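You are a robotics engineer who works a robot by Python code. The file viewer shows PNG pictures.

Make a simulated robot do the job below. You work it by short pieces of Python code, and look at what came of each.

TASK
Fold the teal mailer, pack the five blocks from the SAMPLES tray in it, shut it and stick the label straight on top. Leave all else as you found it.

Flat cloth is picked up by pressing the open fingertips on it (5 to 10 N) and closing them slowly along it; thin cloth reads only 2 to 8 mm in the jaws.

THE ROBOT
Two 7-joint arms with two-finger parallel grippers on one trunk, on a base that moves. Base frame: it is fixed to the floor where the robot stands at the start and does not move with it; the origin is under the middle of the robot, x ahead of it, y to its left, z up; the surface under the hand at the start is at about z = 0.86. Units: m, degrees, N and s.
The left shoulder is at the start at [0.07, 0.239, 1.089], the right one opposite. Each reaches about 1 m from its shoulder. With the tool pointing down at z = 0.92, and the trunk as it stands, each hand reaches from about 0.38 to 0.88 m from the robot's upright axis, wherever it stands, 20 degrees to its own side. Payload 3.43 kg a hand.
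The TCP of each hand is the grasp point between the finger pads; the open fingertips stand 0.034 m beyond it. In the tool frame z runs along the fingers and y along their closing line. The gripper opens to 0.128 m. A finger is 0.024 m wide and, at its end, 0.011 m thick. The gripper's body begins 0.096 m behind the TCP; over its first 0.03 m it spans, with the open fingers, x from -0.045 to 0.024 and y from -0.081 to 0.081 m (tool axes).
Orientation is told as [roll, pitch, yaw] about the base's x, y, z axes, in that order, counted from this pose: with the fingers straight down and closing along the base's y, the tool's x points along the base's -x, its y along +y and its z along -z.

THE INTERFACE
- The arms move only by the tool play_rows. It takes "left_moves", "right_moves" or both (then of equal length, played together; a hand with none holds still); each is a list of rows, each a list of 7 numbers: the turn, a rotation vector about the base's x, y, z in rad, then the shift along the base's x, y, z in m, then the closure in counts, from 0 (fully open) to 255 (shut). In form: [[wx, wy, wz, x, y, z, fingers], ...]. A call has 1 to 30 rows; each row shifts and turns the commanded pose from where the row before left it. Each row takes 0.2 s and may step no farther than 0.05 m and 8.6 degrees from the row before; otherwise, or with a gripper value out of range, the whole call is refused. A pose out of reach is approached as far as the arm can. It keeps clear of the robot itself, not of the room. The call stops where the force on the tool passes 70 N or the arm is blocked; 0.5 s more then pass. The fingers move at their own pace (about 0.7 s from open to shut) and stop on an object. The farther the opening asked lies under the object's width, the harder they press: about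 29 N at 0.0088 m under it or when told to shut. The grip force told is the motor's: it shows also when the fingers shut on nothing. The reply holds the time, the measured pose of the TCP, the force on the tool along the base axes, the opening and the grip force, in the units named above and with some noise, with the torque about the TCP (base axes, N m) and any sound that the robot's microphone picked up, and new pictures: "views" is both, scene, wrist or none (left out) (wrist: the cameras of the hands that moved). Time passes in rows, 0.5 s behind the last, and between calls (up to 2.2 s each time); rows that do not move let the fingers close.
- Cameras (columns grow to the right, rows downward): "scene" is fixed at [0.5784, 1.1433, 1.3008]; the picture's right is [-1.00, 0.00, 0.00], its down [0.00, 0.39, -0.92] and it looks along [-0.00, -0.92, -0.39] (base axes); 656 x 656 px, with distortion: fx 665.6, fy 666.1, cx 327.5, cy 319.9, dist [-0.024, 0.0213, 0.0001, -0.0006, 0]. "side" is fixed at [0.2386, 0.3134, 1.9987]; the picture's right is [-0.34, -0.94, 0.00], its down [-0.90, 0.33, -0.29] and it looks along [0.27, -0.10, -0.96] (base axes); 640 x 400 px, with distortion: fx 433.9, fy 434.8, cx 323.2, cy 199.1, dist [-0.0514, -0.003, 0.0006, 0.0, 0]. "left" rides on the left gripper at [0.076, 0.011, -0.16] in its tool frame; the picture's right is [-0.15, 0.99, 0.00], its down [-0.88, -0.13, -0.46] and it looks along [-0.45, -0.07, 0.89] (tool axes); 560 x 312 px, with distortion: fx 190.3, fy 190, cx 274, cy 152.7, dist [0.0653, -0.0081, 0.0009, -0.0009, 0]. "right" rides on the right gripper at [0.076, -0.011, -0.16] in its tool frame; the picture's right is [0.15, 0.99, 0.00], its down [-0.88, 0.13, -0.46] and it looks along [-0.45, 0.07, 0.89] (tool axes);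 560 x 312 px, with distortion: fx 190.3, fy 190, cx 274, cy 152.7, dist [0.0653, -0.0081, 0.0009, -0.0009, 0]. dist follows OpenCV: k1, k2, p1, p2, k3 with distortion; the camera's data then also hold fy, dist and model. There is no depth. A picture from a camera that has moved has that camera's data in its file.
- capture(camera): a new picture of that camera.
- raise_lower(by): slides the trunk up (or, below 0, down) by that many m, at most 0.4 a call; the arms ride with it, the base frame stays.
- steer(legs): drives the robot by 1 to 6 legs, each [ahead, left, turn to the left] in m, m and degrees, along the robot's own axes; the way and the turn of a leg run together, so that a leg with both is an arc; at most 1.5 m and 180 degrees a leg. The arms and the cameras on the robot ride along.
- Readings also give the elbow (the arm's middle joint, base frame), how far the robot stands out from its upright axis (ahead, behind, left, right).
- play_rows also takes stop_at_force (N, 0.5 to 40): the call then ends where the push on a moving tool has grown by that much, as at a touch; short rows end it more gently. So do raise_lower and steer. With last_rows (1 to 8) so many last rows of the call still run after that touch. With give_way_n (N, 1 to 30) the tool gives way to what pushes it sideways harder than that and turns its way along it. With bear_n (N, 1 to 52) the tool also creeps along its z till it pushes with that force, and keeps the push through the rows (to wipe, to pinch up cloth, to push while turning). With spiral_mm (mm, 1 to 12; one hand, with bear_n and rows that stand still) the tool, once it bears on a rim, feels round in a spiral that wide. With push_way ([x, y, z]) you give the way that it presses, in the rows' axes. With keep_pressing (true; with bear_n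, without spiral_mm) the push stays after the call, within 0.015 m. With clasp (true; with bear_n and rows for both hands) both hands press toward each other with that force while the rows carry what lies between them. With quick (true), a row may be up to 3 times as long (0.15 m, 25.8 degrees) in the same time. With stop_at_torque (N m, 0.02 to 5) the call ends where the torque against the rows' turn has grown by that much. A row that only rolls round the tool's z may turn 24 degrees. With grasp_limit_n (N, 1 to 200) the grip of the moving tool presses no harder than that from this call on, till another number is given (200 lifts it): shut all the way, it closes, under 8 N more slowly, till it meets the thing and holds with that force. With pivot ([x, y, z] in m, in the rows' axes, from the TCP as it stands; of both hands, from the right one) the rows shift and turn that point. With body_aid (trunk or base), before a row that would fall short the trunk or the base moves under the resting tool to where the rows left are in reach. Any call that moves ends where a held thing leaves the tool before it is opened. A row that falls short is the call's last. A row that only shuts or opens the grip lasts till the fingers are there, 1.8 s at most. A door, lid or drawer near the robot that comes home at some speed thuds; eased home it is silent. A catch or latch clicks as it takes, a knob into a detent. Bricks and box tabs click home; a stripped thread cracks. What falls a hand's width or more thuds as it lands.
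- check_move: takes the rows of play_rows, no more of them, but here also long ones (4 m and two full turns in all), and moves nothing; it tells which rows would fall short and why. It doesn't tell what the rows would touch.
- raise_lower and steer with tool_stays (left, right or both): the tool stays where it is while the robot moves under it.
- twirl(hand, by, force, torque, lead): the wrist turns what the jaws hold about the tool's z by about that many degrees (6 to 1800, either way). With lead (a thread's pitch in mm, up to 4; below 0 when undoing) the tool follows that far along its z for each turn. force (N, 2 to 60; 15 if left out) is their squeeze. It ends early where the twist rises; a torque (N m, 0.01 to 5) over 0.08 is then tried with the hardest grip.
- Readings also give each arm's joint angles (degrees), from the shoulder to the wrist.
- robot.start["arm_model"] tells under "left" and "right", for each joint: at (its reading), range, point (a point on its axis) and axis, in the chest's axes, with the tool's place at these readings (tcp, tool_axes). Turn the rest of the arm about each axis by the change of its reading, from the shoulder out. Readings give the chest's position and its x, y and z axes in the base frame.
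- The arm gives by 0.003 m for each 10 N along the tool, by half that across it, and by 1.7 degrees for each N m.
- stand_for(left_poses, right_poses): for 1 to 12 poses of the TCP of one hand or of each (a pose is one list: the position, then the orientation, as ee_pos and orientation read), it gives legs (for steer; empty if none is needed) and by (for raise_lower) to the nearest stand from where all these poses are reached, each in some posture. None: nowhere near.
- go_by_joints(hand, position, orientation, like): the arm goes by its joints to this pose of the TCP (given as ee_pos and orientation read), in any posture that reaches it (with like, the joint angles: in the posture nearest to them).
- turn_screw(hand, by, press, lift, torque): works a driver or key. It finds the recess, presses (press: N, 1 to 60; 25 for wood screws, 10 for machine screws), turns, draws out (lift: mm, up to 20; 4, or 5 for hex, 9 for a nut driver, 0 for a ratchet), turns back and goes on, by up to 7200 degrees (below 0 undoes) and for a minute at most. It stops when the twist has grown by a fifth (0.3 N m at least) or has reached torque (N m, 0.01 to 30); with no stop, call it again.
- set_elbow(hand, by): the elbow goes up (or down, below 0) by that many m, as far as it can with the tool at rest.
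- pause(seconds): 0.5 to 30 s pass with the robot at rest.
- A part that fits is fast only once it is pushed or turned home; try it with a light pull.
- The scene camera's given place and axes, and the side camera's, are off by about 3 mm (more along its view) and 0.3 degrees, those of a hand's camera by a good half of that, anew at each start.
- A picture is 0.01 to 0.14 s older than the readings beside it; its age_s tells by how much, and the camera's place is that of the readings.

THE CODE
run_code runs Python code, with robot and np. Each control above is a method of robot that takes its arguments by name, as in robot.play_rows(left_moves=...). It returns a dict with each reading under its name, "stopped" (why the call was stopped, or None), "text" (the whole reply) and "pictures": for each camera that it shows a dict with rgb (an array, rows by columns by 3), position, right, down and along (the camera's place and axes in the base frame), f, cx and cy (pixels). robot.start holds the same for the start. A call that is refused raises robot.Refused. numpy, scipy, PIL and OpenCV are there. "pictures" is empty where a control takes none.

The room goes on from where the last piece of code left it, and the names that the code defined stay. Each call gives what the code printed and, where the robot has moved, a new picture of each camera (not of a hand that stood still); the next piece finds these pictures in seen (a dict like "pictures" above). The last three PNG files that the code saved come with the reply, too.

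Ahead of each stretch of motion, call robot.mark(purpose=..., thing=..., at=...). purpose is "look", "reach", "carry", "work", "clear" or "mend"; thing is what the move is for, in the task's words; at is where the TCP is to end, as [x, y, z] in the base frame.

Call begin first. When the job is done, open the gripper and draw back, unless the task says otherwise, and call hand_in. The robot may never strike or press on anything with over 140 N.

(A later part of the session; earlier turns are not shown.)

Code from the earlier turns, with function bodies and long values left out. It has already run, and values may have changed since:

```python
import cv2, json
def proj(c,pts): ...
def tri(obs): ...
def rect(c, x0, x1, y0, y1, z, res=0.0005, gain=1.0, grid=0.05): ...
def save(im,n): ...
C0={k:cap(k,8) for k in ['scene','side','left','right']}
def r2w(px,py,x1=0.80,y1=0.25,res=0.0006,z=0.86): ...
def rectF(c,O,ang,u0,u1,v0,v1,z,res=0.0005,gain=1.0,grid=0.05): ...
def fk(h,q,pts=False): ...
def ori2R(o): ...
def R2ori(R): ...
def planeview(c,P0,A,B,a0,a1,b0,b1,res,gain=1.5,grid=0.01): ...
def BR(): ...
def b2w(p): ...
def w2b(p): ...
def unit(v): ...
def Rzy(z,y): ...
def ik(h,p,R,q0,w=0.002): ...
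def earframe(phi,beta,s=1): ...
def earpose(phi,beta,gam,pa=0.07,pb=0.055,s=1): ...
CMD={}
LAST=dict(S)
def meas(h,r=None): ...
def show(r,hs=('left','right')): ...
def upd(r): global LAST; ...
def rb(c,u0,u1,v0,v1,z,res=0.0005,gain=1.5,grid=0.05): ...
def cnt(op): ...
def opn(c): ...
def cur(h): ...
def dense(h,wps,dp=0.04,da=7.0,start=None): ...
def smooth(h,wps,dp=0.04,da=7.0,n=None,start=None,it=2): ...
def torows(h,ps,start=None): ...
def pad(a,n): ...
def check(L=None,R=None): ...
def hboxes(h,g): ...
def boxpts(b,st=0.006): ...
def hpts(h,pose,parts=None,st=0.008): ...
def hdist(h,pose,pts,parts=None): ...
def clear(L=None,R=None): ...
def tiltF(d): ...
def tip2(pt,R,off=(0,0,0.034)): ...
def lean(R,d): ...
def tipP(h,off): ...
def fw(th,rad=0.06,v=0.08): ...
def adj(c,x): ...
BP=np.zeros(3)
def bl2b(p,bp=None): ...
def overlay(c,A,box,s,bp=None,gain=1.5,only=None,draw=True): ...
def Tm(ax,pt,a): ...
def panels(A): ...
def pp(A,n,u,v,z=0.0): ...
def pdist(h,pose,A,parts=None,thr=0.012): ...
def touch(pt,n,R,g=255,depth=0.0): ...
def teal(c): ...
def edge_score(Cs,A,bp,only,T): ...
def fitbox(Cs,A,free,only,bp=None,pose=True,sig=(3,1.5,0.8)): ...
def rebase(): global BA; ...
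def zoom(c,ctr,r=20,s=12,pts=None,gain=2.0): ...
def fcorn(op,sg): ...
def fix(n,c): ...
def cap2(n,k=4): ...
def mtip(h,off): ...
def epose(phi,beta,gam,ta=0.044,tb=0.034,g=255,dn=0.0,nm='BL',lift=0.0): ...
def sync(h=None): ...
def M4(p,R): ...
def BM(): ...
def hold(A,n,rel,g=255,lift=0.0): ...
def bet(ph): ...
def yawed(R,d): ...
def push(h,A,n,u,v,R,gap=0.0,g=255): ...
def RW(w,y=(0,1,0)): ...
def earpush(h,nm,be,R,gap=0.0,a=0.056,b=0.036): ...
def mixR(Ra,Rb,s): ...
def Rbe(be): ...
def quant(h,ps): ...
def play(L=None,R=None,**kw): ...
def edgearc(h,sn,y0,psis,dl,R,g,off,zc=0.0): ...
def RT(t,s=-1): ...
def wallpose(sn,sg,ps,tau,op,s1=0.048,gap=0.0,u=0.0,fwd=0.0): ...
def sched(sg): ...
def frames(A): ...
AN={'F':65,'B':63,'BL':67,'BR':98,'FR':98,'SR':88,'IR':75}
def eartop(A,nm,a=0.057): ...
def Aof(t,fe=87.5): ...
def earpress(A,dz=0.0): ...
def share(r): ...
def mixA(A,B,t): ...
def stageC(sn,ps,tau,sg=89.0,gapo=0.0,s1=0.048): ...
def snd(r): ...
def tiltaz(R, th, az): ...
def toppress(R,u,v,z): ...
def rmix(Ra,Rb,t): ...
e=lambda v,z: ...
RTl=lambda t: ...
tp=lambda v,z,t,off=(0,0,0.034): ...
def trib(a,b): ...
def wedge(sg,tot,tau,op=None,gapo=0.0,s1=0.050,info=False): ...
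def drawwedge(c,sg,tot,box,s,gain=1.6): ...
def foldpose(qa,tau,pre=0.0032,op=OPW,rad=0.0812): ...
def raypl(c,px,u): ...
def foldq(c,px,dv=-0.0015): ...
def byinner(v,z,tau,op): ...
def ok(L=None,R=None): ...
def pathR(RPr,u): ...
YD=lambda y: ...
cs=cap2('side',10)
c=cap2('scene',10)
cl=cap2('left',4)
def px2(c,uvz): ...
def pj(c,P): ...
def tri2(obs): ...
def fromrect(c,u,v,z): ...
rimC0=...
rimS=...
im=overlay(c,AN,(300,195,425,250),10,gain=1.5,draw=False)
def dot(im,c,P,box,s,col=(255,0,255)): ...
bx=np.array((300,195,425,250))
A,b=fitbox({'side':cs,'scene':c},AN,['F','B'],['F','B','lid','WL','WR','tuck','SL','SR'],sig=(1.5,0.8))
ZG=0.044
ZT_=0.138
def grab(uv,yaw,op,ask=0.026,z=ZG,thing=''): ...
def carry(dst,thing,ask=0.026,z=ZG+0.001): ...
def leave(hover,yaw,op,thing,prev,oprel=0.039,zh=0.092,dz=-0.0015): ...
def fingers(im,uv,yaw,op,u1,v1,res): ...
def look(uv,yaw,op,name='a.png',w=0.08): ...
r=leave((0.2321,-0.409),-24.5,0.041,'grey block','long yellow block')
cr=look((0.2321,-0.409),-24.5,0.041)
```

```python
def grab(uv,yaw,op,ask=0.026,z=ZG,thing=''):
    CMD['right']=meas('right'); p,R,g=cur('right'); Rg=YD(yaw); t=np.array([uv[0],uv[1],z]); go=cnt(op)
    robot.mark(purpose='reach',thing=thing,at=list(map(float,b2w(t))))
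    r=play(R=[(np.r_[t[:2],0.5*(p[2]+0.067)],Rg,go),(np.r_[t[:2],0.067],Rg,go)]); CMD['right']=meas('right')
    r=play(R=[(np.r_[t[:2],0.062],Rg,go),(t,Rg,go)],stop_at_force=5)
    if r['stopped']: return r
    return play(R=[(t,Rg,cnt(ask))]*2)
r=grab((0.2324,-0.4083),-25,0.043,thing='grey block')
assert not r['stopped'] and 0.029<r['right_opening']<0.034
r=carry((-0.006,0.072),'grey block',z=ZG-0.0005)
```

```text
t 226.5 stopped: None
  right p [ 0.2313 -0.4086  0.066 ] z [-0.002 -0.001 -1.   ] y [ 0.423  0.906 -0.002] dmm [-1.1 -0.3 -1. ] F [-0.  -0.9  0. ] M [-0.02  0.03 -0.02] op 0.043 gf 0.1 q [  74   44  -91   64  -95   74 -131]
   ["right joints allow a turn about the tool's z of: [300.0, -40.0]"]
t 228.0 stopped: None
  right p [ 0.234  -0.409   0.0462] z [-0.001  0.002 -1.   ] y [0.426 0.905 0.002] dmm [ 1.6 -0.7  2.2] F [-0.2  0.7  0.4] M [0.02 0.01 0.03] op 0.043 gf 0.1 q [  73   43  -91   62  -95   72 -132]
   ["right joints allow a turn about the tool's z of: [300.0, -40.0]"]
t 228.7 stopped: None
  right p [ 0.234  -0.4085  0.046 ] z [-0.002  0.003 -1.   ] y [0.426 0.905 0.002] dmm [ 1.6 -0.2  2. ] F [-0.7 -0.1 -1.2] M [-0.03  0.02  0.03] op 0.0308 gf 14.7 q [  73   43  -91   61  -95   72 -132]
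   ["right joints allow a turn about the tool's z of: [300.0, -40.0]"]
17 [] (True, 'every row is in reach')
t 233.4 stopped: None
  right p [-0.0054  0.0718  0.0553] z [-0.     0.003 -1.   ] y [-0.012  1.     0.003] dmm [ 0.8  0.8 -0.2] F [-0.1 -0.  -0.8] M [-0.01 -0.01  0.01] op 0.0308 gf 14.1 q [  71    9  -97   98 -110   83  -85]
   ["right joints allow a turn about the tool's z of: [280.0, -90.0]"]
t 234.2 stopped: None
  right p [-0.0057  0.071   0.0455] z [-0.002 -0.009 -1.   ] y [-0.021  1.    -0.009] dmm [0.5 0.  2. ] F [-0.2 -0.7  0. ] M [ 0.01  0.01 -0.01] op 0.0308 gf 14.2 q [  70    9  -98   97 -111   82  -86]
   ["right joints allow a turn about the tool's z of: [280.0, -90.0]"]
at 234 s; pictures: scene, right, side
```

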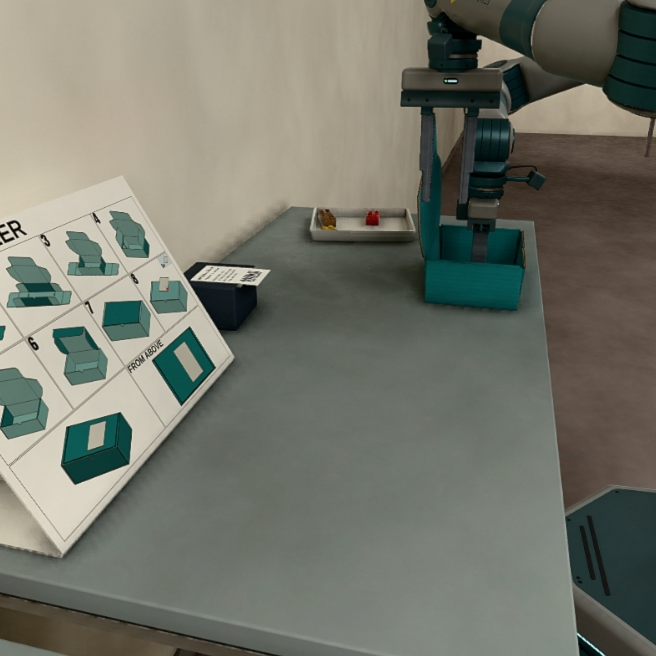

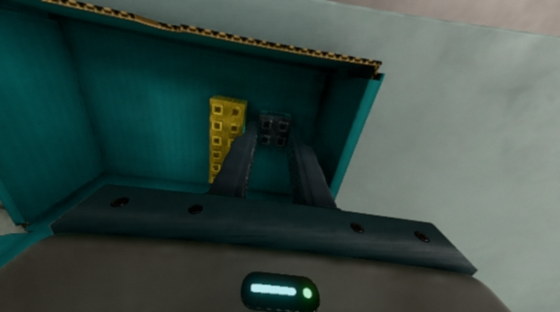

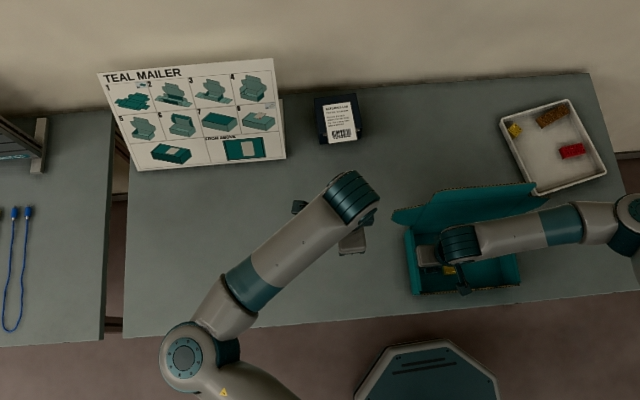

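```python
r=leave((0.2803,-0.386),-81.5,0.05,'red block','grey block',oprel=0.038,dz=-0.0012)
cr=look((0.2803,-0.386),-81.5,0.05)
save(fingers(rb(cr,0.30,0.46,-0.42,-0.18,0.027,res=0.0002,gain=1.3,grid=0.01),(0.38,-0.326),-65.3,0.042,0.46,-0.18,0.0002),'b.png')
```

```text
21 [] (True, 'every row is in reach')
t 241.0 stopped: None
  right p [ 0.2797 -0.3857  0.0936] z [ 0.  0. -1.] y [0.989 0.15  0.   ] dmm [-0.6  0.3  1.6] F [-0.3  0.5  0.4] M [-0.02  0.04  0.  ] op 0.0498 gf 0.0 q [ 76  37 -86  51 -96  79 -80]
   ["right joints allow a turn about the tool's z of: [250.0, -90.0]"]
at 241 s; pictures: scene, right, side, a.png, b.png
```

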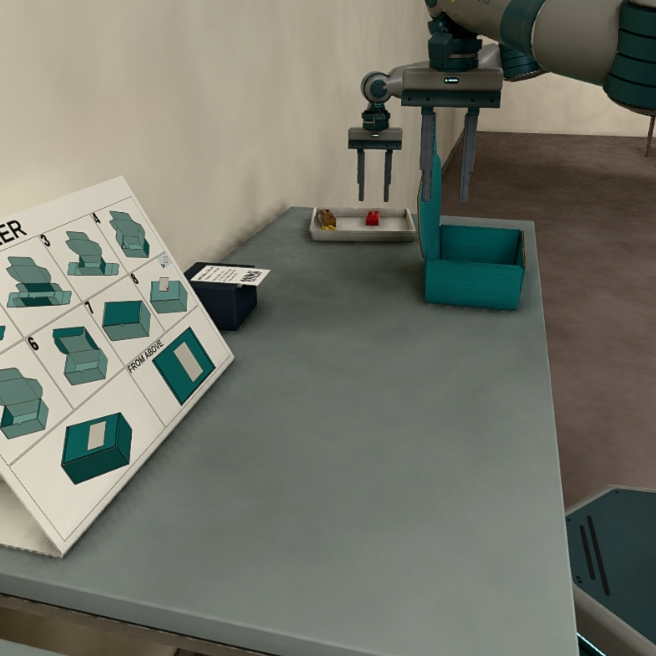

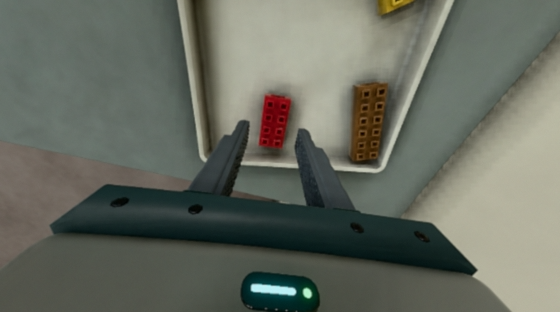

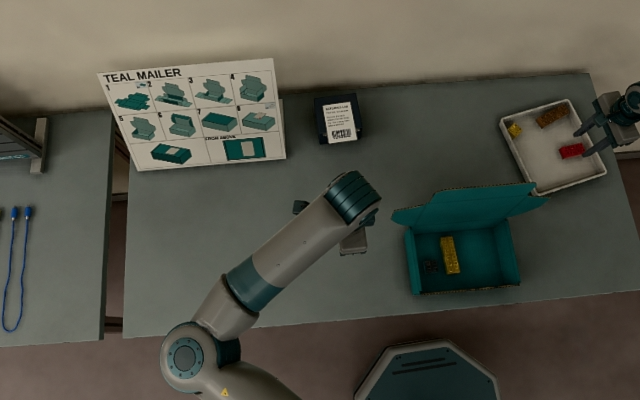

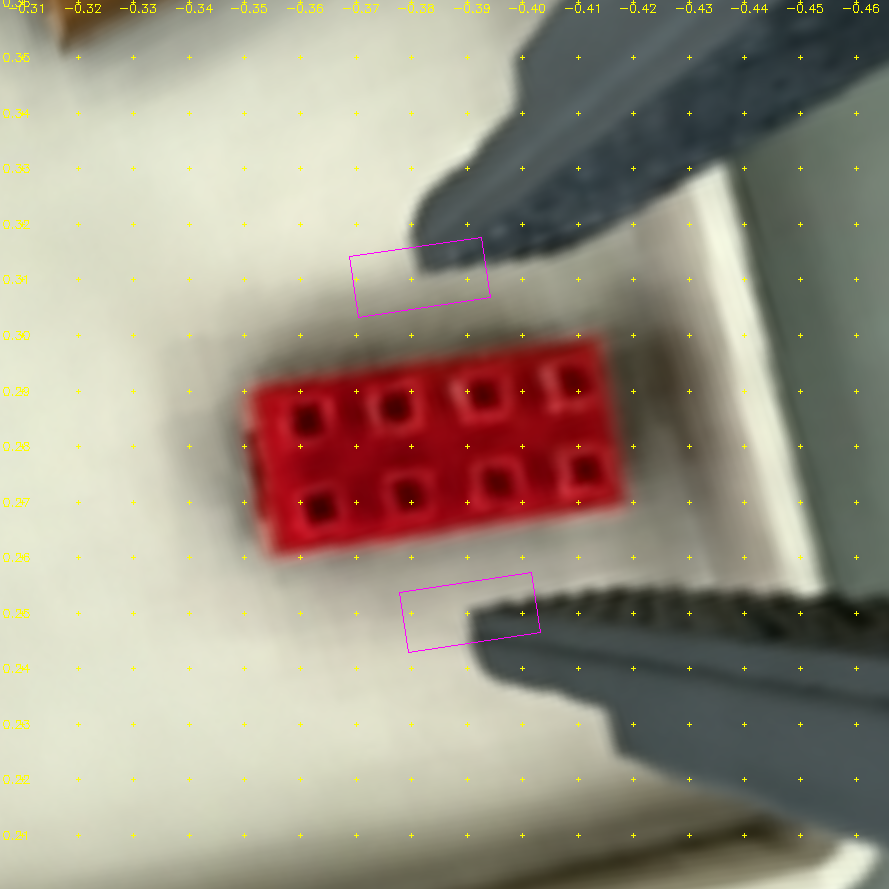

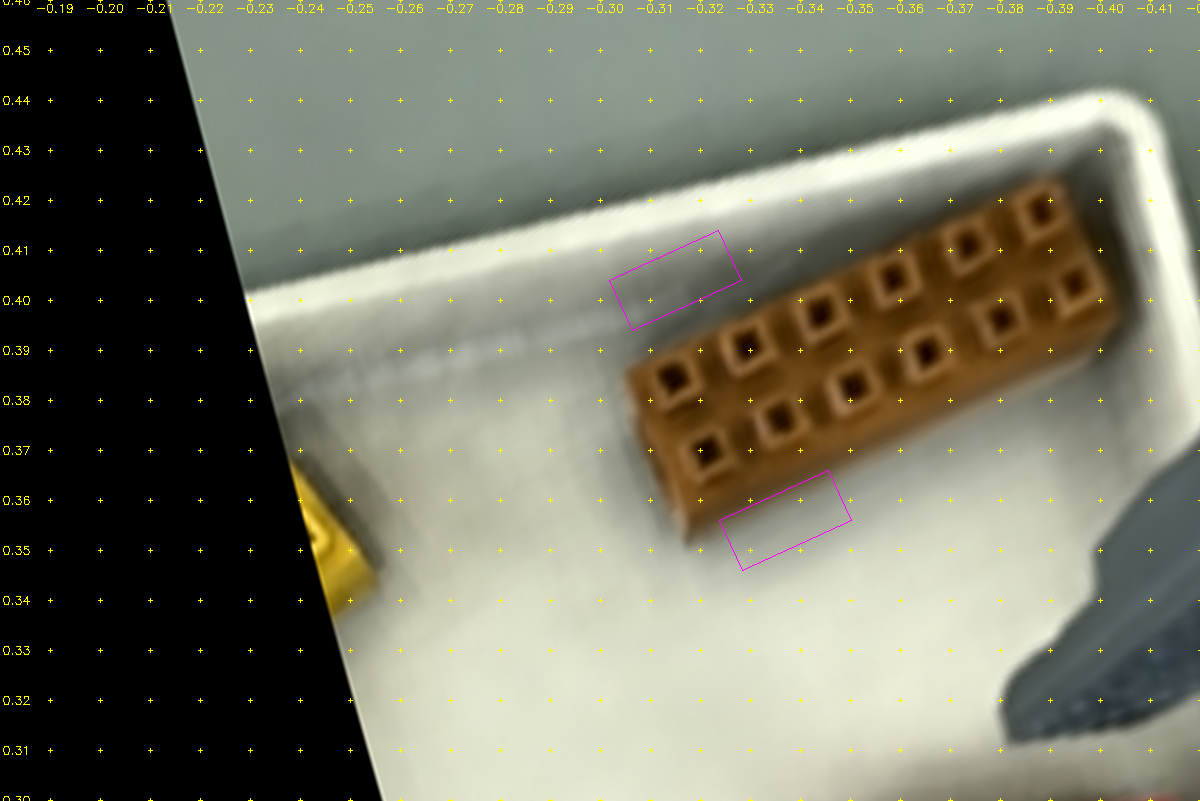

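```python
r=grab((0.2802,-0.3862),-81.7,0.05,thing='red block')
assert not r['stopped'] and 0.029<r['right_opening']<0.034
zg=w2b(meas('right')[0])[2]
r=carry((0.012,-0.072),'red block',z=zg-0.002)
r=leave((0.378,-0.3204),-66,0.042,'brown block','red block',oprel=0.038,dz=-0.001)
cr=look((0.378,-0.3204),-66,0.042)
save(fingers(rb(cr,0.29,0.42,-0.30,-0.17,0.027,res=0.00015,gain=1.3,grid=0.01),(0.358,-0.233),-53.1,0.04,0.42,-0.17,0.00015),'b.png')
```

```text
t 241.9 stopped: None
  right p [ 0.2802 -0.3844  0.0673] z [-0.     0.002 -1.   ] y [0.989 0.15  0.   ] dmm [-0.   1.8  0.3] F [ 0.3 -0.1  0.2] M [-0.01 -0.   -0.02] op 0.0498 gf 0.0 q [ 74  35 -86  48 -96  77 -81]
   ["right joints allow a turn about the tool's z of: [250.0, -90.0]"]
t 243.3 stopped: None
  right p [ 0.2808 -0.3886  0.043 ] z [-0.004  0.001 -1.   ] y [ 0.99   0.141 -0.003] dmm [ 0.6 -2.4 -1. ] F [0.  0.6 0.6] M [-0.03  0.   -0.02] op 0.0498 gf 0.0 q [ 72  34 -86  45 -96  75 -83]
   ["right joints allow a turn about the tool's z of: [250.0, -80.0]"]
t 244.6 stopped: None
  right p [ 0.2806 -0.3885  0.0431] z [-0.003 -0.004 -1.   ] y [ 0.99   0.143 -0.003] dmm [ 0.4 -2.3 -0.9] F [0.7 0.3 1.5] M [0.06 0.02 0.02] op 0.0312 gf 17.4 q [ 72  34 -86  45 -96  75 -83]
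   ["right joints allow a turn about the tool's z of: [250.0, -80.0]"]
19 [] (True, 'every row is in reach')
t 249.6 stopped: None
  right p [ 0.0137 -0.0763  0.0527] z [ 0.005 -0.002 -1.   ] y [-0.016  1.    -0.002] dmm [-0.7 -3.7 -0.4] F [ 0.1 -0.5 -0.2] M [0.02 0.02 0.01] op 0.0312 gf 16.9 q [  71   28  -97  109 -112   81  -93]
   ["right joints allow a turn about the tool's z of: [290.0, -80.0]"]
t 250.3 stopped: None
  right p [ 0.0143 -0.0705  0.0415] z [ 0.    -0.005 -1.   ] y [-0.016  1.    -0.005] dmm [-0.   2.1  0.4] F [ 0.3 -0.2  1.3] M [-0.    0.01 -0.04] op 0.0313 gf 17.5 q [  70   27  -98  108 -112   80  -93]
   ["right joints allow a turn about the tool's z of: [290.0, -80.0]"]
16 [] (False, 'right hand would fall short: row 18, 19 (row 18: the arm is stretched; short by 0.005 m and 1.0 degrees; no clear posture reaches the last pose from here; it does with the base 0.1 m ahead and 0.0 to the left and the trunk moved by -0.15; it does with the tool turned by [-18.0, -24.0, 0.0] degrees about the base axes; with body_aid the robot looks for a place from which the rows are in reach)')
Traceback (most recent call last):
  File "code125", line 5, in <module>
    r=leave((0.378,-0.3204),-66,0.042,'brown block','red block',oprel=0.038,dz=-0.001)
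  File "code122", line 8, in leave
    assert not bad and o[0]
           ^^^^^^^^^^^^^^^^
AssertionError
at 250 s; pictures: scene, right, side
```

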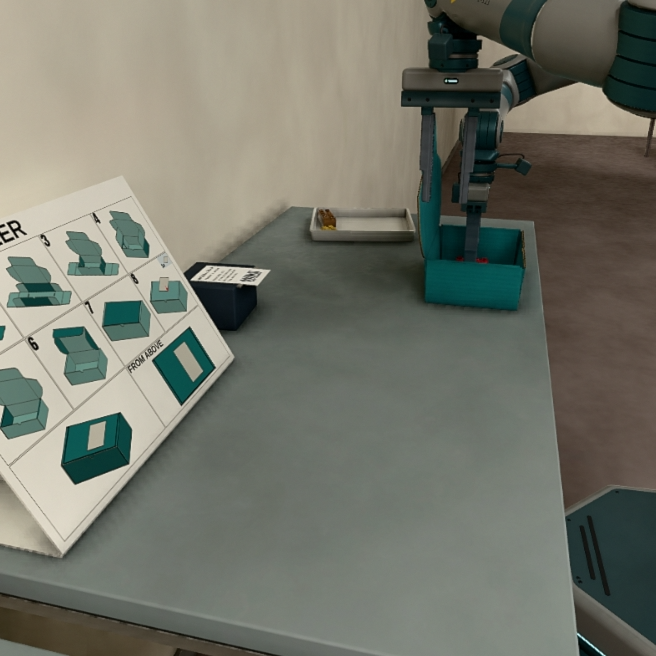

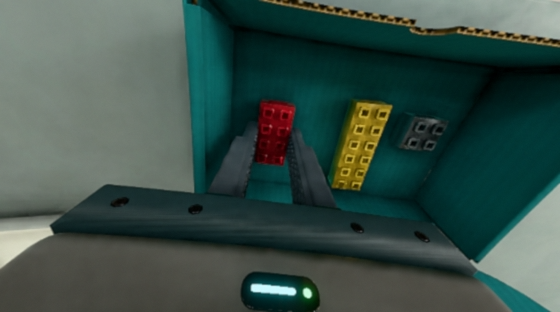

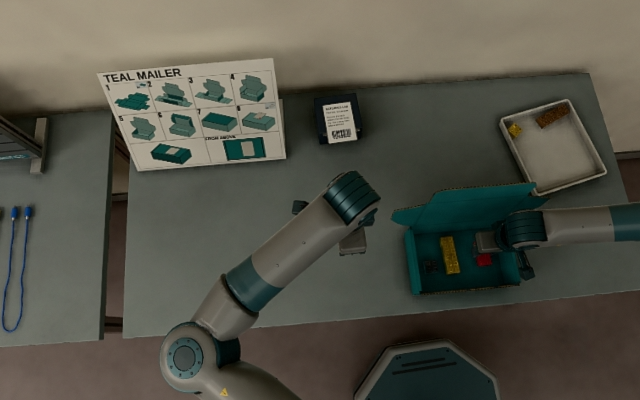

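```python
hd=np.radians(LAST['robot x, y, heading'][2]); fwd=np.array([np.cos(hd),np.sin(hd),0])@BR(); print(fwd)
hv=np.array([0.378,-0.3204])-0.07*fwd[:2]
r=leave(hv,-66,0.042,'brown block','red block',oprel=0.038,dz=-0.0005)
robot.mark(purpose='reach',thing='brown block',at=list(map(float,b2w([0.378,-0.3204,ZG]))))
r=upd(robot.steer(legs=[[0.07,0,0]])); sync(); CMD['left']=meas('left'); CMD['right']=meas('right'); show(r); print(r['robot x, y, heading'])
cr=look((0.378,-0.3204),-66,0.042)
save(fingers(rb(cr,0.29,0.42,-0.30,-0.17,0.027,res=0.00015,gain=1.3,grid=0.01),(0.358,-0.233),-53.1,0.04,0.42,-0.17,0.00015),'b.png')
```

```text
[0.99779633 0.06635118 0.        ]
15 [] (True, 'every row is in reach')
t 255.9 stopped: None
  right p [ 0.3075 -0.3231  0.0926] z [-0.005  0.002 -1.   ] y [ 0.915  0.404 -0.003] dmm [-0.6  2.   0.6] F [-0.5  0.5  0.2] M [-0.02 -0.04  0.03] op 0.0422 gf 0.0 q [ 77  28 -88  42 -95  79 -95]
   ["right joints allow a turn about the tool's z of: [270.0, -70.0]"]
t 257.8 stopped: None
  left p [0.1075 0.3032 0.2589] z [-0.001 -0.007 -1.   ] y [ 0.999  0.04  -0.002] dmm [0. 0. 0.] F [-0.1  0.3 -0.2] M [ 0.    0.   -0.02] op 0.0399 gf 0.1 q [  76   51  -70  112   86 -102  -32]
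  right p [ 0.3758 -0.3173  0.0937] z [-0.003  0.002 -1.   ] y [ 0.915  0.404 -0.002] dmm [0. 0. 0.] F [0.2 0.6 0. ] M [-0.    0.01  0.  ] op 0.0422 gf 0.1 q [ 77  28 -88  42 -95  79 -95]
[-0.1385, 0.0284, -11.8]
at 258 s; pictures: scene, right, left, side, a.png, b.png
```

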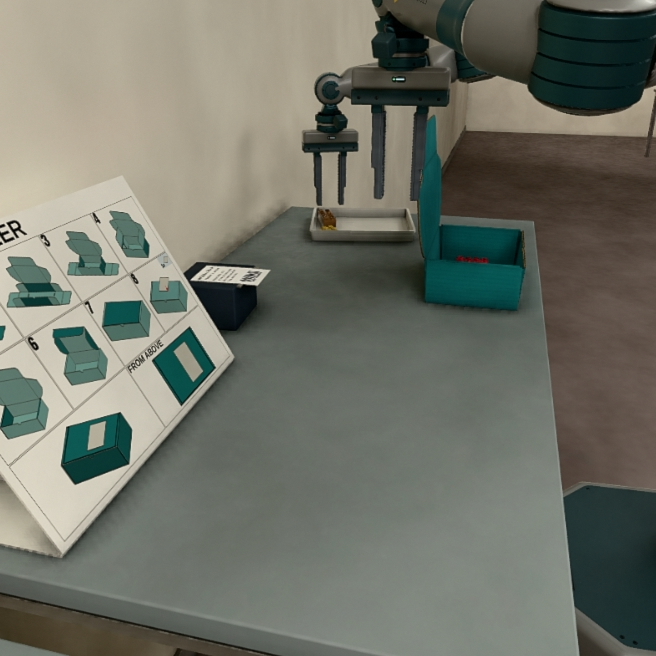

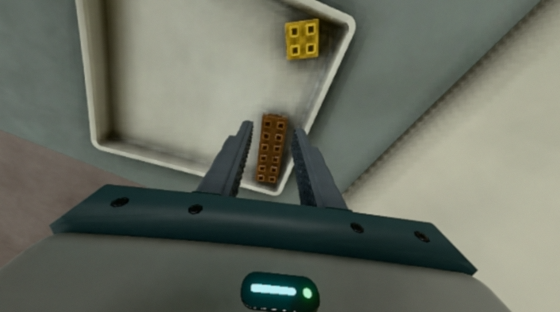

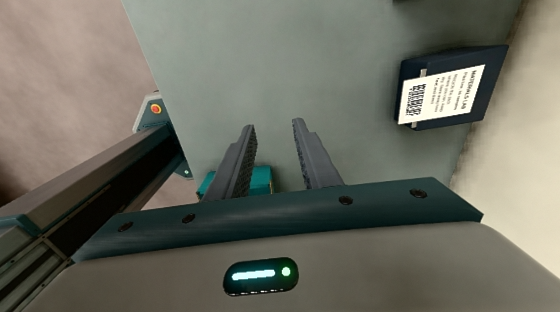

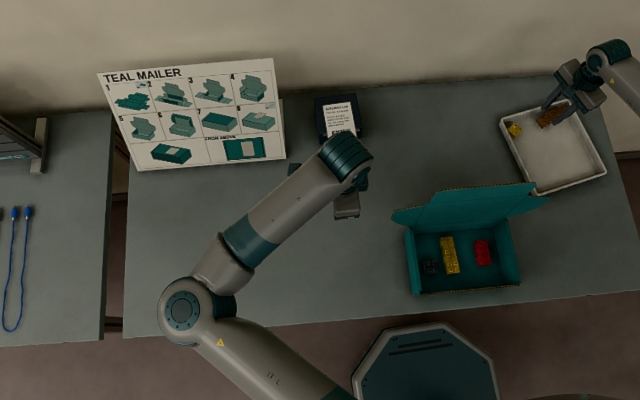

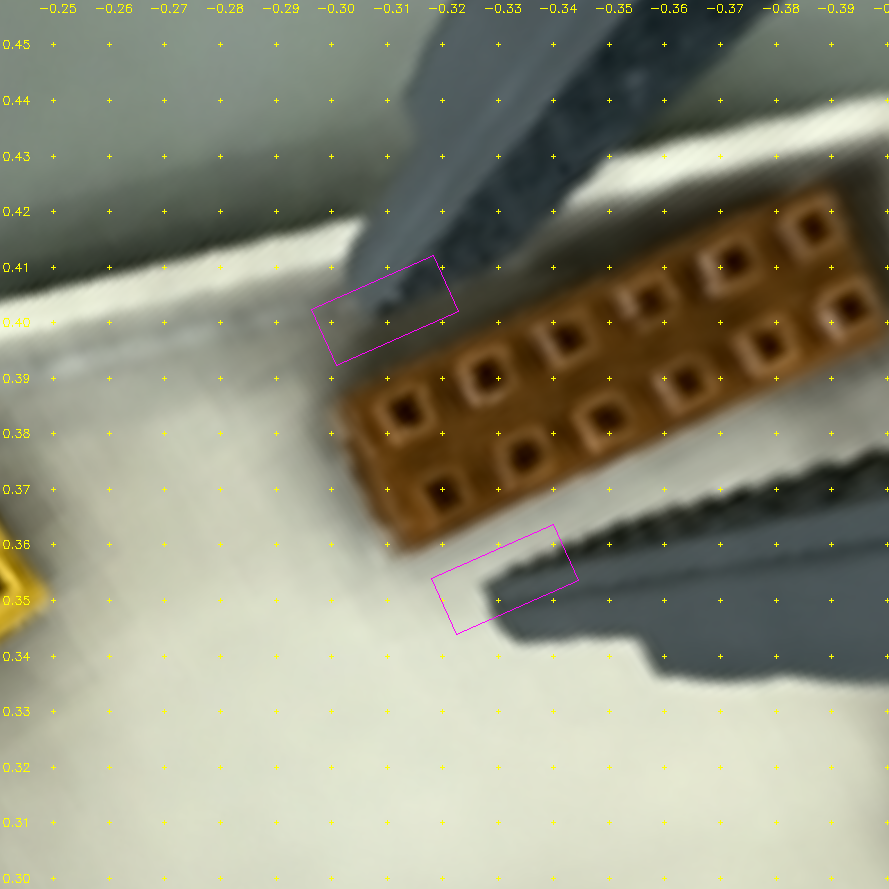

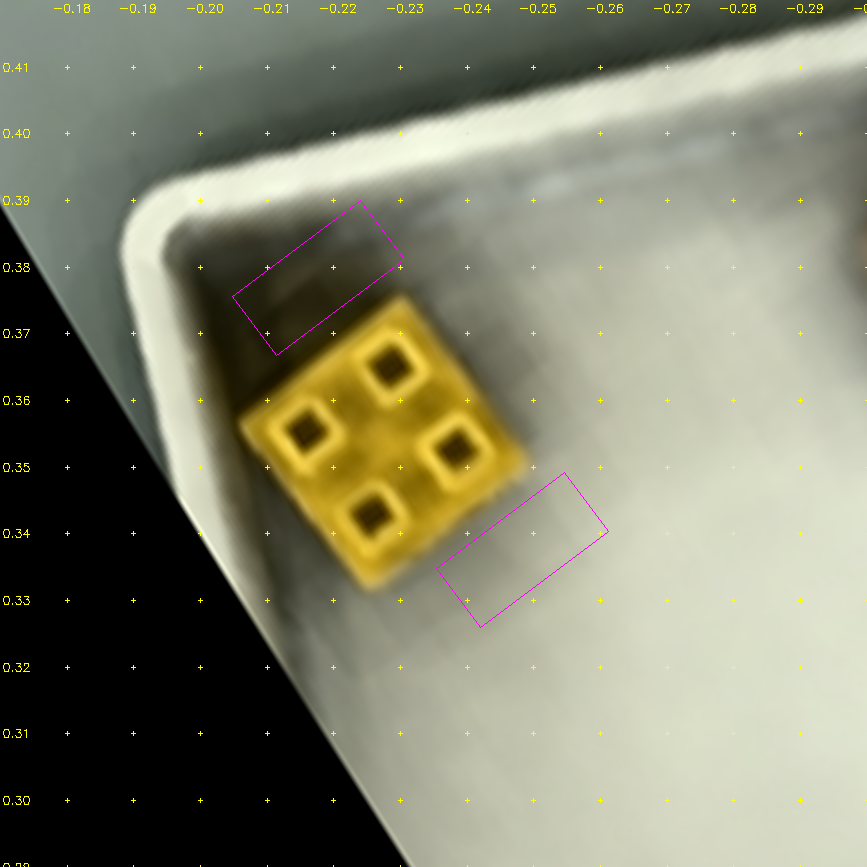

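```python
def carry1(dst,thing,z):
    p,R,g=cur('right'); Rd=YD(BP[2]); d=bl2b([dst[0],dst[1],z])
    f=[(p+[0,0,0.028],R,g)]
    W=[(p+[0,0,0.06],R,g),(np.array([min(p[0],0.13),-0.32,ZT_]),rmix(R,Rd,0.6),g),(np.array([min(d[0],0.012),-0.26,ZT_+0.004]),Rd,g),(np.array([min(d[0],0.02),d[1]-0.015,ZT_+0.004]),Rd,g),(d+[0,0,0.06],Rd,g),(d+[0,0,0.03],Rd,g)]
    ps=f+smooth('right',W,dp=0.045,start=f[0],it=1)
    bad=[x for x in [pdist('right',w,AN,thr=0.007) for w in ps] if x and set(x)-{'base'}]; o=ok(None,ps+[(d,Rd,g)]); print(len(ps),bad,o)
    assert not bad and o[0]
    robot.mark(purpose='carry',thing=thing,at=list(map(float,b2w(d))))
    r=play(R=ps+[ps[-1]]); CMD['right']=meas('right'); return r,d,Rd,g
r=grab((0.3766,-0.3189),-65.6,0.042,thing='brown block')
assert not r['stopped'] and 0.029<r['right_opening']<0.034
zg=w2b(meas('right')[0])[2]
r,d,Rd,g=carry1((-0.027,-0.0245),'brown block',zg-0.0015)
cr=cap2('right',4); save(fingers(rb(cr,-0.09,0.09,-0.11,0.11,0.027,res=0.0002,gain=2,grid=0.01),d[:2],1,0.037,0.09,0.11,0.0002),'a.png'); print(d)
```

```text
t 258.9 stopped: None
  right p [ 0.3781 -0.3197  0.0669] z [-0.008  0.004 -1.   ] y [ 0.91   0.415 -0.005] dmm [ 1.5 -0.8 -0.1] F [0.6 1.  0. ] M [0.02 0.01 0.  ] op 0.0422 gf 0.1 q [ 75  26 -88  37 -95  77 -98]
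   ["right joints allow a turn about the tool's z of: [270.0, -70.0]"]
t 260.3 stopped: None
  right p [ 0.3759 -0.319   0.0435] z [ 0.002 -0.005 -1.   ] y [0.91  0.415 0.   ] dmm [-0.7 -0.1 -0.5] F [-0.2  0.  -0.3] M [-0.03  0.01 -0.02] op 0.0422 gf 0.0 q [ 73  24 -88  36 -95  74 -99]
   ["right joints allow a turn about the tool's z of: [270.0, -70.0]"]
t 261.3 stopped: None
  right p [ 0.3757 -0.3186  0.0417] z [ 0.007 -0.003 -1.   ] y [0.911 0.413 0.005] dmm [-0.9  0.3 -2.3] F [-0.8 -0.2 -0.4] M [0.02 0.02 0.02] op 0.0314 gf 17.0 q [ 73  25 -88  37 -96  74 -98]
   ["right joints allow a turn about the tool's z of: [270.0, -70.0]"]
18 [] (True, 'every row is in reach')
t 266.3 stopped: None
  right p [-0.0254 -0.0269  0.0699] z [ 0.007  0.007 -1.   ] y [-0.014  1.     0.007] dmm [ 0.1 -1.1 -0.3] F [ 1.4  0.3 -0.1] M [ 0.    0.   -0.02] op 0.031 gf 17.0 q [  68   22  -98  124 -116   88  -73]
   ["right joints allow a turn about the tool's z of: [260.0, -110.0]"]
[-0.02548395 -0.02585524  0.0402    ]
at 266 s; pictures: scene, right, side, a.png
```

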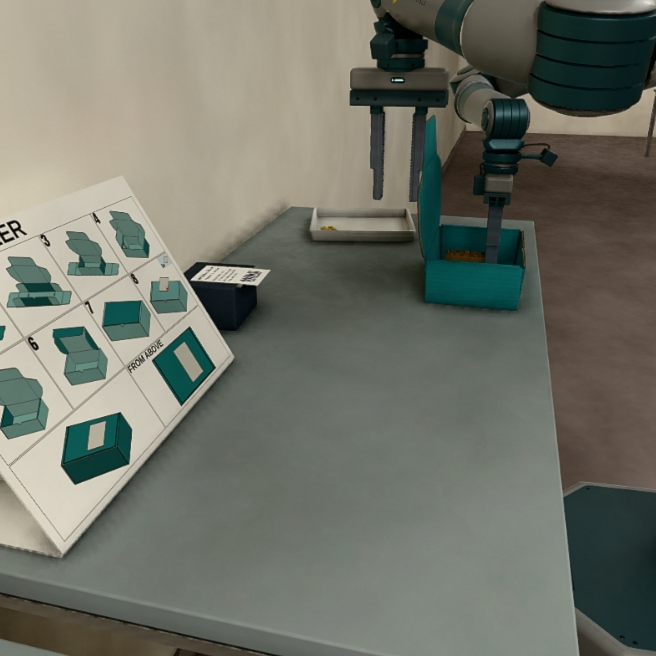

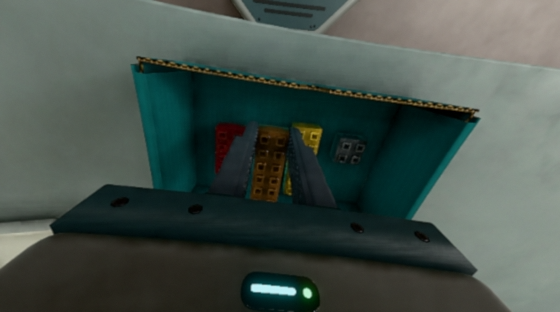

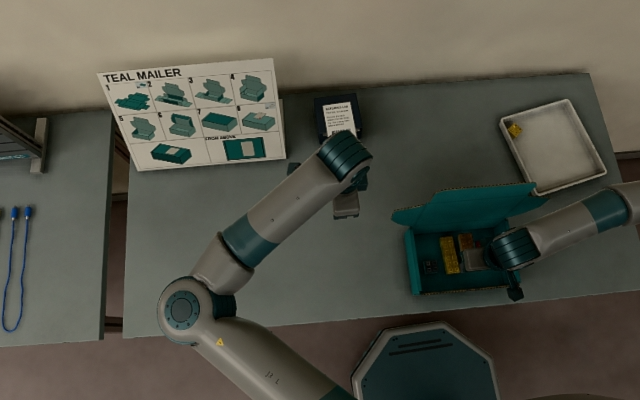

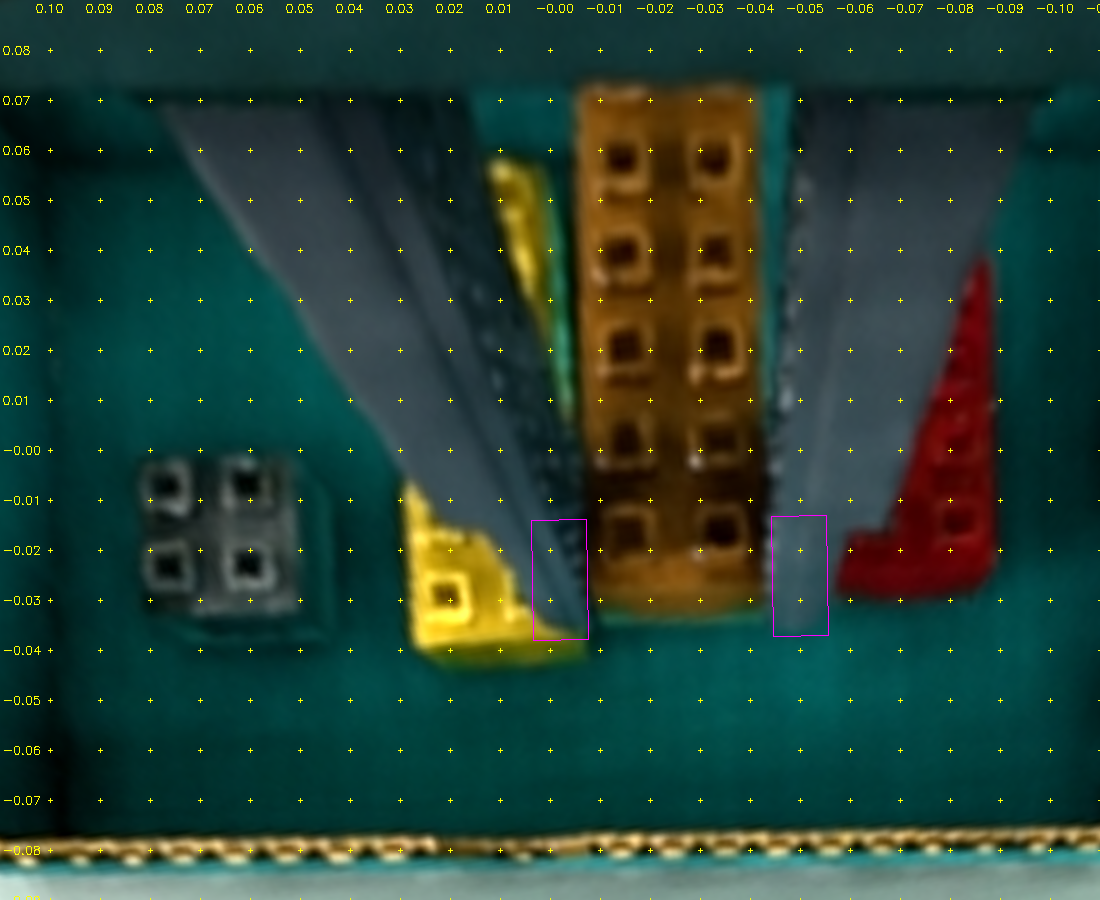

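```python
d=np.array([-0.0365,-0.0345,d[2]]); p,R,g=cur('right')
robot.mark(purpose='carry',thing='brown block',at=list(map(float,b2w(d))))
r=play(R=[(np.r_[d[:2],0.069],Rd,g),(d+[0,0,0.012],Rd,g),(d,Rd,g)],stop_at_force=4)
zz=w2b(meas('right')[0])[2]; assert zz<d[2]+0.005
CMD['right']=meas('right')
r=leave((0.3558,-0.2298),-53,0.04,'small yellow block','brown block',oprel=0.0365,dz=min(0,d[2]-zz))
cr=look((0.3558,-0.2298),-53,0.04,w=0.06)
```

```text
t 268.4 stopped: None
  right p [-0.0362 -0.0343  0.0409] z [ 0.004 -0.003 -1.   ] y [-0.016  1.    -0.003] dmm [0.3 0.2 0.7] F [-0.1 -0.2  1.3] M [ 0.01 -0.21 -0.02] op 0.0313 gf 17.2 q [  66   23 -101  123 -120   87  -73]
   ["right joints allow a turn about the tool's z of: [270.0, -120.0]"]
16 [] (True, 'every row is in reach')
t 274.0 stopped: None
  right p [ 0.3539 -0.2299  0.0905] z [ 0.     0.002 -1.   ] y [0.795 0.606 0.002] dmm [-1.9 -0.1 -1.5] F [0.7 0.6 0.4] M [ 0.03  0.02 -0.01] op 0.0362 gf 0.0 q [ 76  26 -88  54 -98  79 -95]
   ["right joints allow a turn about the tool's z of: [270.0, -70.0]"]
at 274 s; pictures: scene, right, side, a.png
```

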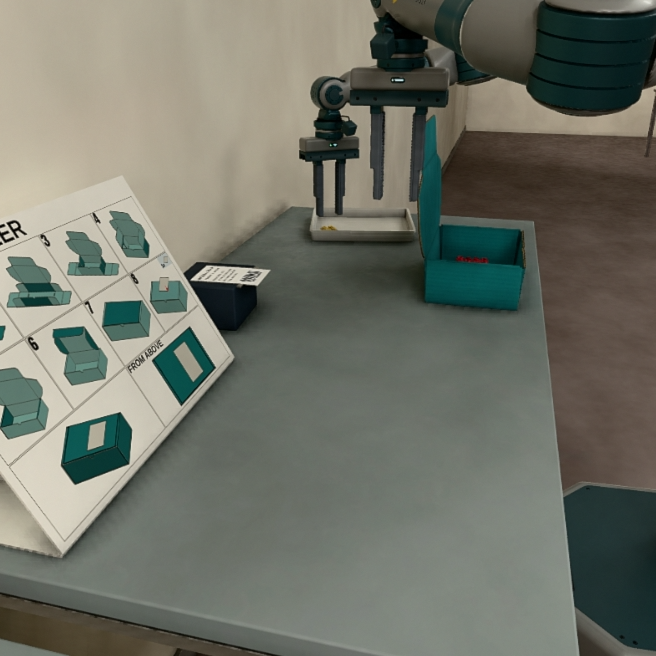

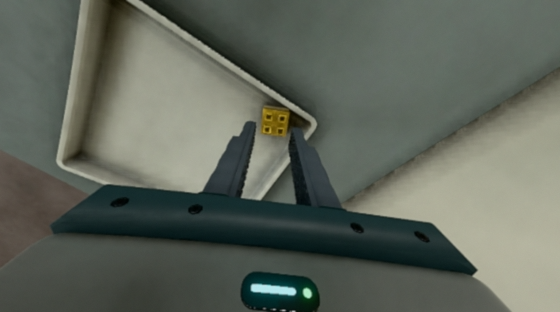

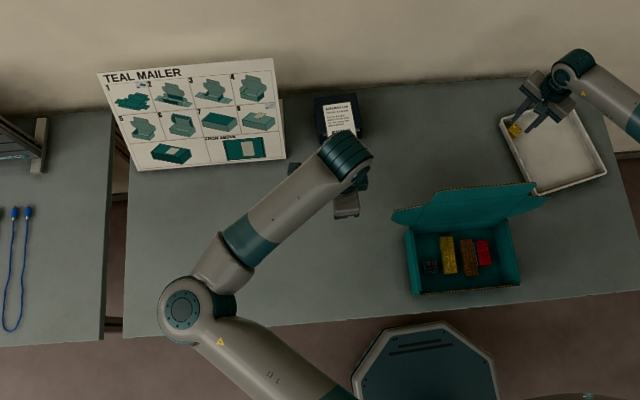

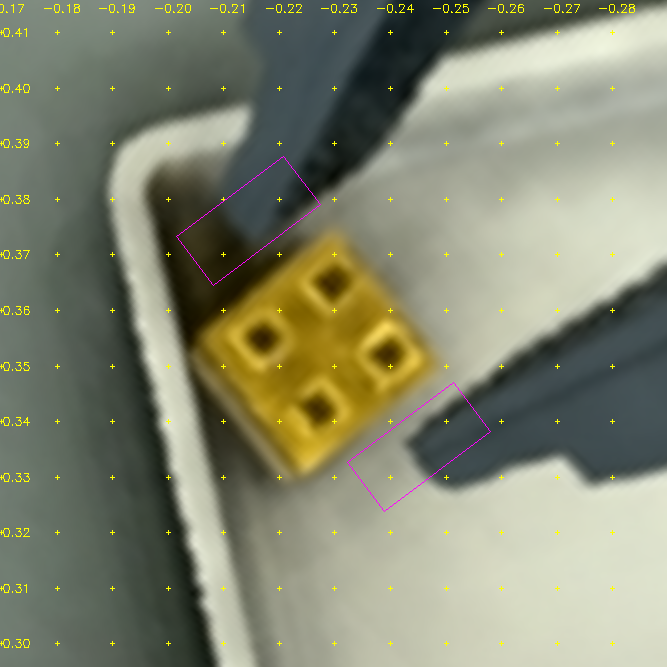

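```python
r=grab((0.3555,-0.2314),-53,0.0405,z=0.0455,thing='small yellow block')
assert not r['stopped'] and 0.029<r['right_opening']<0.034
zg=w2b(meas('right')[0])[2]
r,d,Rd,g=carry1((0.0265,0.070),'small yellow block',zg-0.0015)
cr=cap2('right',4); save(fingers(rb(cr,-0.09,0.09,-0.11,0.13,0.027,res=0.0002,gain=2,grid=0.01),d[:2],1,0.037,0.09,0.13,0.0002),'a.png'); print(d)
```

```text
t 274.9 stopped: None
  right p [ 0.357  -0.2333  0.0668] z [-0.002  0.003 -1.   ] y [0.801 0.599 0.   ] dmm [ 1.5 -1.9 -0.2] F [-0.2  0.4 -0.3] M [0.02 0.03 0.  ] op 0.04 gf 0.1 q [ 75  24 -88  50 -98  77 -96]
   ["right joints allow a turn about the tool's z of: [270.0, -70.0]"]
t 276.8 stopped: None
  right p [ 0.3544 -0.2294  0.0459] z [-0.001  0.001 -1.   ] y [ 0.801  0.599 -0.   ] dmm [-1.1  2.   0.4] F [-0.3  0.4  0.7] M [-0.03  0.01 -0.03] op 0.04 gf 0.1 q [ 73  23 -88  48 -98  76 -97]
   ["right joints allow a turn about the tool's z of: [270.0, -70.0]"]
t 277.6 stopped: None
  right p [ 0.3545 -0.229   0.0462] z [-0.001 -0.007 -1.   ] y [ 0.795  0.606 -0.005] dmm [-1.   2.4  0.7] F [-0.3  0.   0.5] M [ 0.   -0.01 -0.02] op 0.0308 gf 17.1 q [ 73  23 -89  48 -98  76 -97]
   ["right joints allow a turn about the tool's z of: [270.0, -70.0]"]
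19 [] (True, 'every row is in reach')
t 282.9 stopped: None
  right p [0.0267 0.0728 0.0759] z [-0.     0.002 -1.   ] y [-0.016  1.     0.002] dmm [0.3 3.3 1.2] F [0.8 0.1 0.2] M [-0.01 -0.02 -0.03] op 0.0308 gf 17.9 q [  71   10  -96  105 -110   86  -80]
   ["right joints allow a turn about the tool's z of: [270.0, -90.0]"]
[0.02639552 0.06954404 0.0447    ]
at 283 s; pictures: scene, right, side, a.png
```

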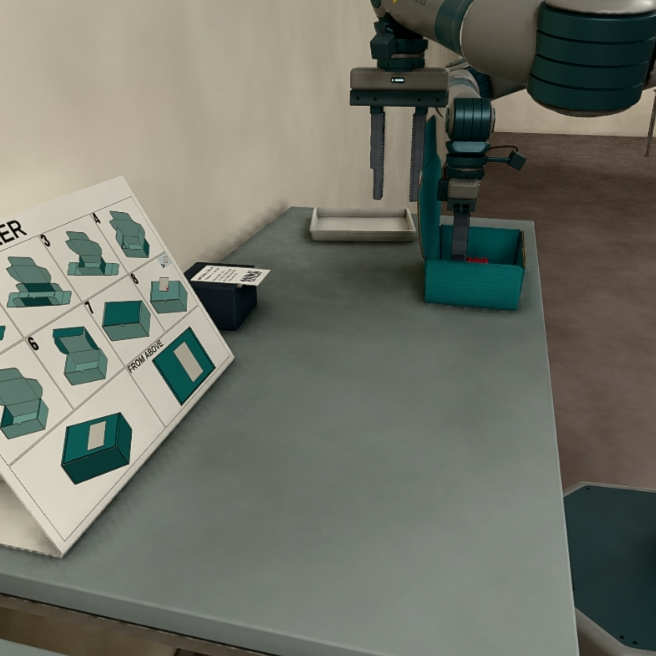

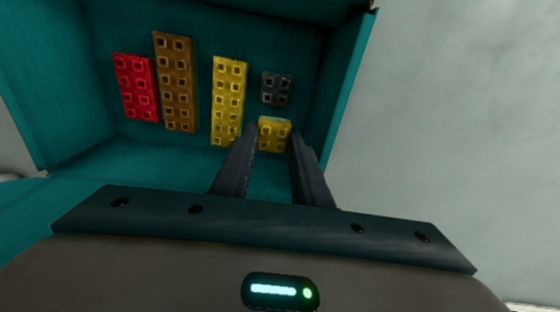

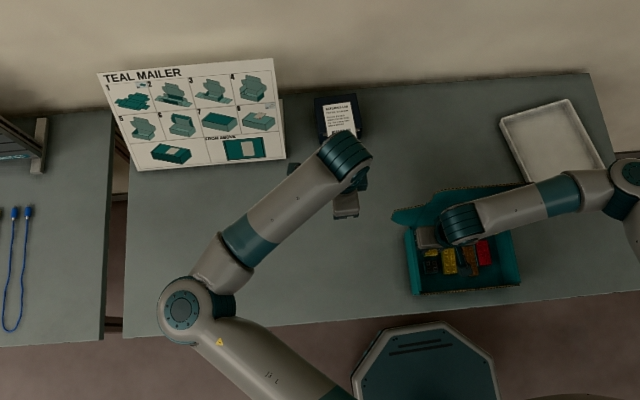

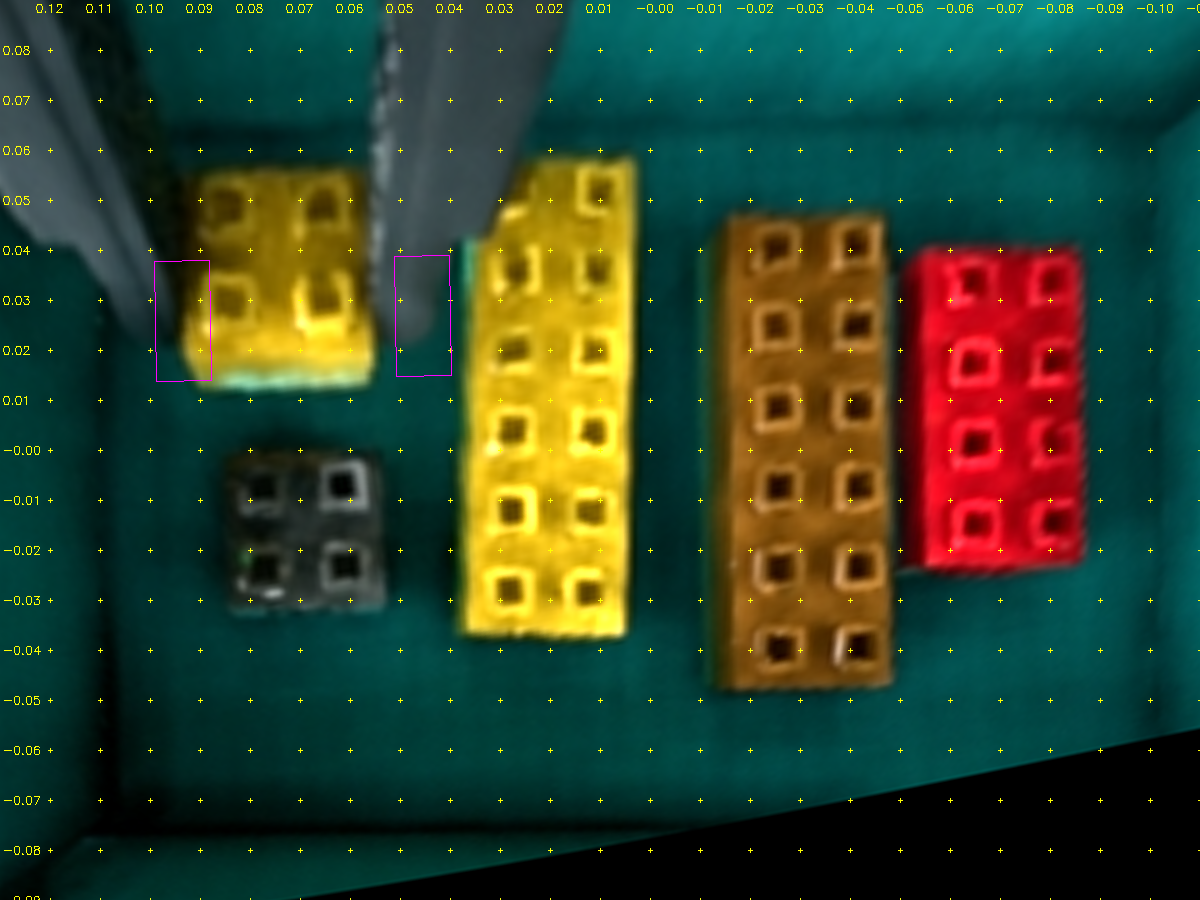

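```python
d=np.array([0.0264,0.0715,d[2]])
robot.mark(purpose='carry',thing='small yellow block',at=list(map(float,b2w(d))))
r=play(R=[(d+[0,0,0.014],Rd,g),(d,Rd,g)],stop_at_force=4)
zz=w2b(meas('right')[0])[2]; assert zz<d[2]+0.004
CMD['right']=meas('right'); p,R,g=cur('right'); p=p+[0,0,min(0,d[2]-zz)]
robot.mark(purpose='clear',thing='small yellow block',at=list(map(float,b2w(p+[0,0,0.05]))))
r=play(R=[(p,R,g),(p,R,cnt(0.037))])
```

```text
t 285.0 stopped: None
  right p [0.0256 0.0701 0.0449] z [-0.     0.002 -1.   ] y [-0.016  1.     0.002] dmm [-0.8 -1.4  0.2] F [-0.5  1.2  2.5] M [-0.03  0.    0.  ] op 0.0308 gf 17.7 q [  69   10  -98  103 -113   84  -80]
   ["right joints allow a turn about the tool's z of: [270.0, -100.0]"]
t 285.7 stopped: None
  right p [0.0252 0.0712 0.0427] z [ 0.  0. -1.] y [-0.016  1.     0.   ] dmm [-0.4  1.  -2. ] F [-0.1 -0.4 -0.1] M [0.03 0.04 0.01] op 0.0372 gf 0.0 q [  69    9  -98  103 -113   84  -80]
   ["right joints allow a turn about the tool's z of: [270.0, -100.0]"]
at 286 s; pictures: scene, right, side
```

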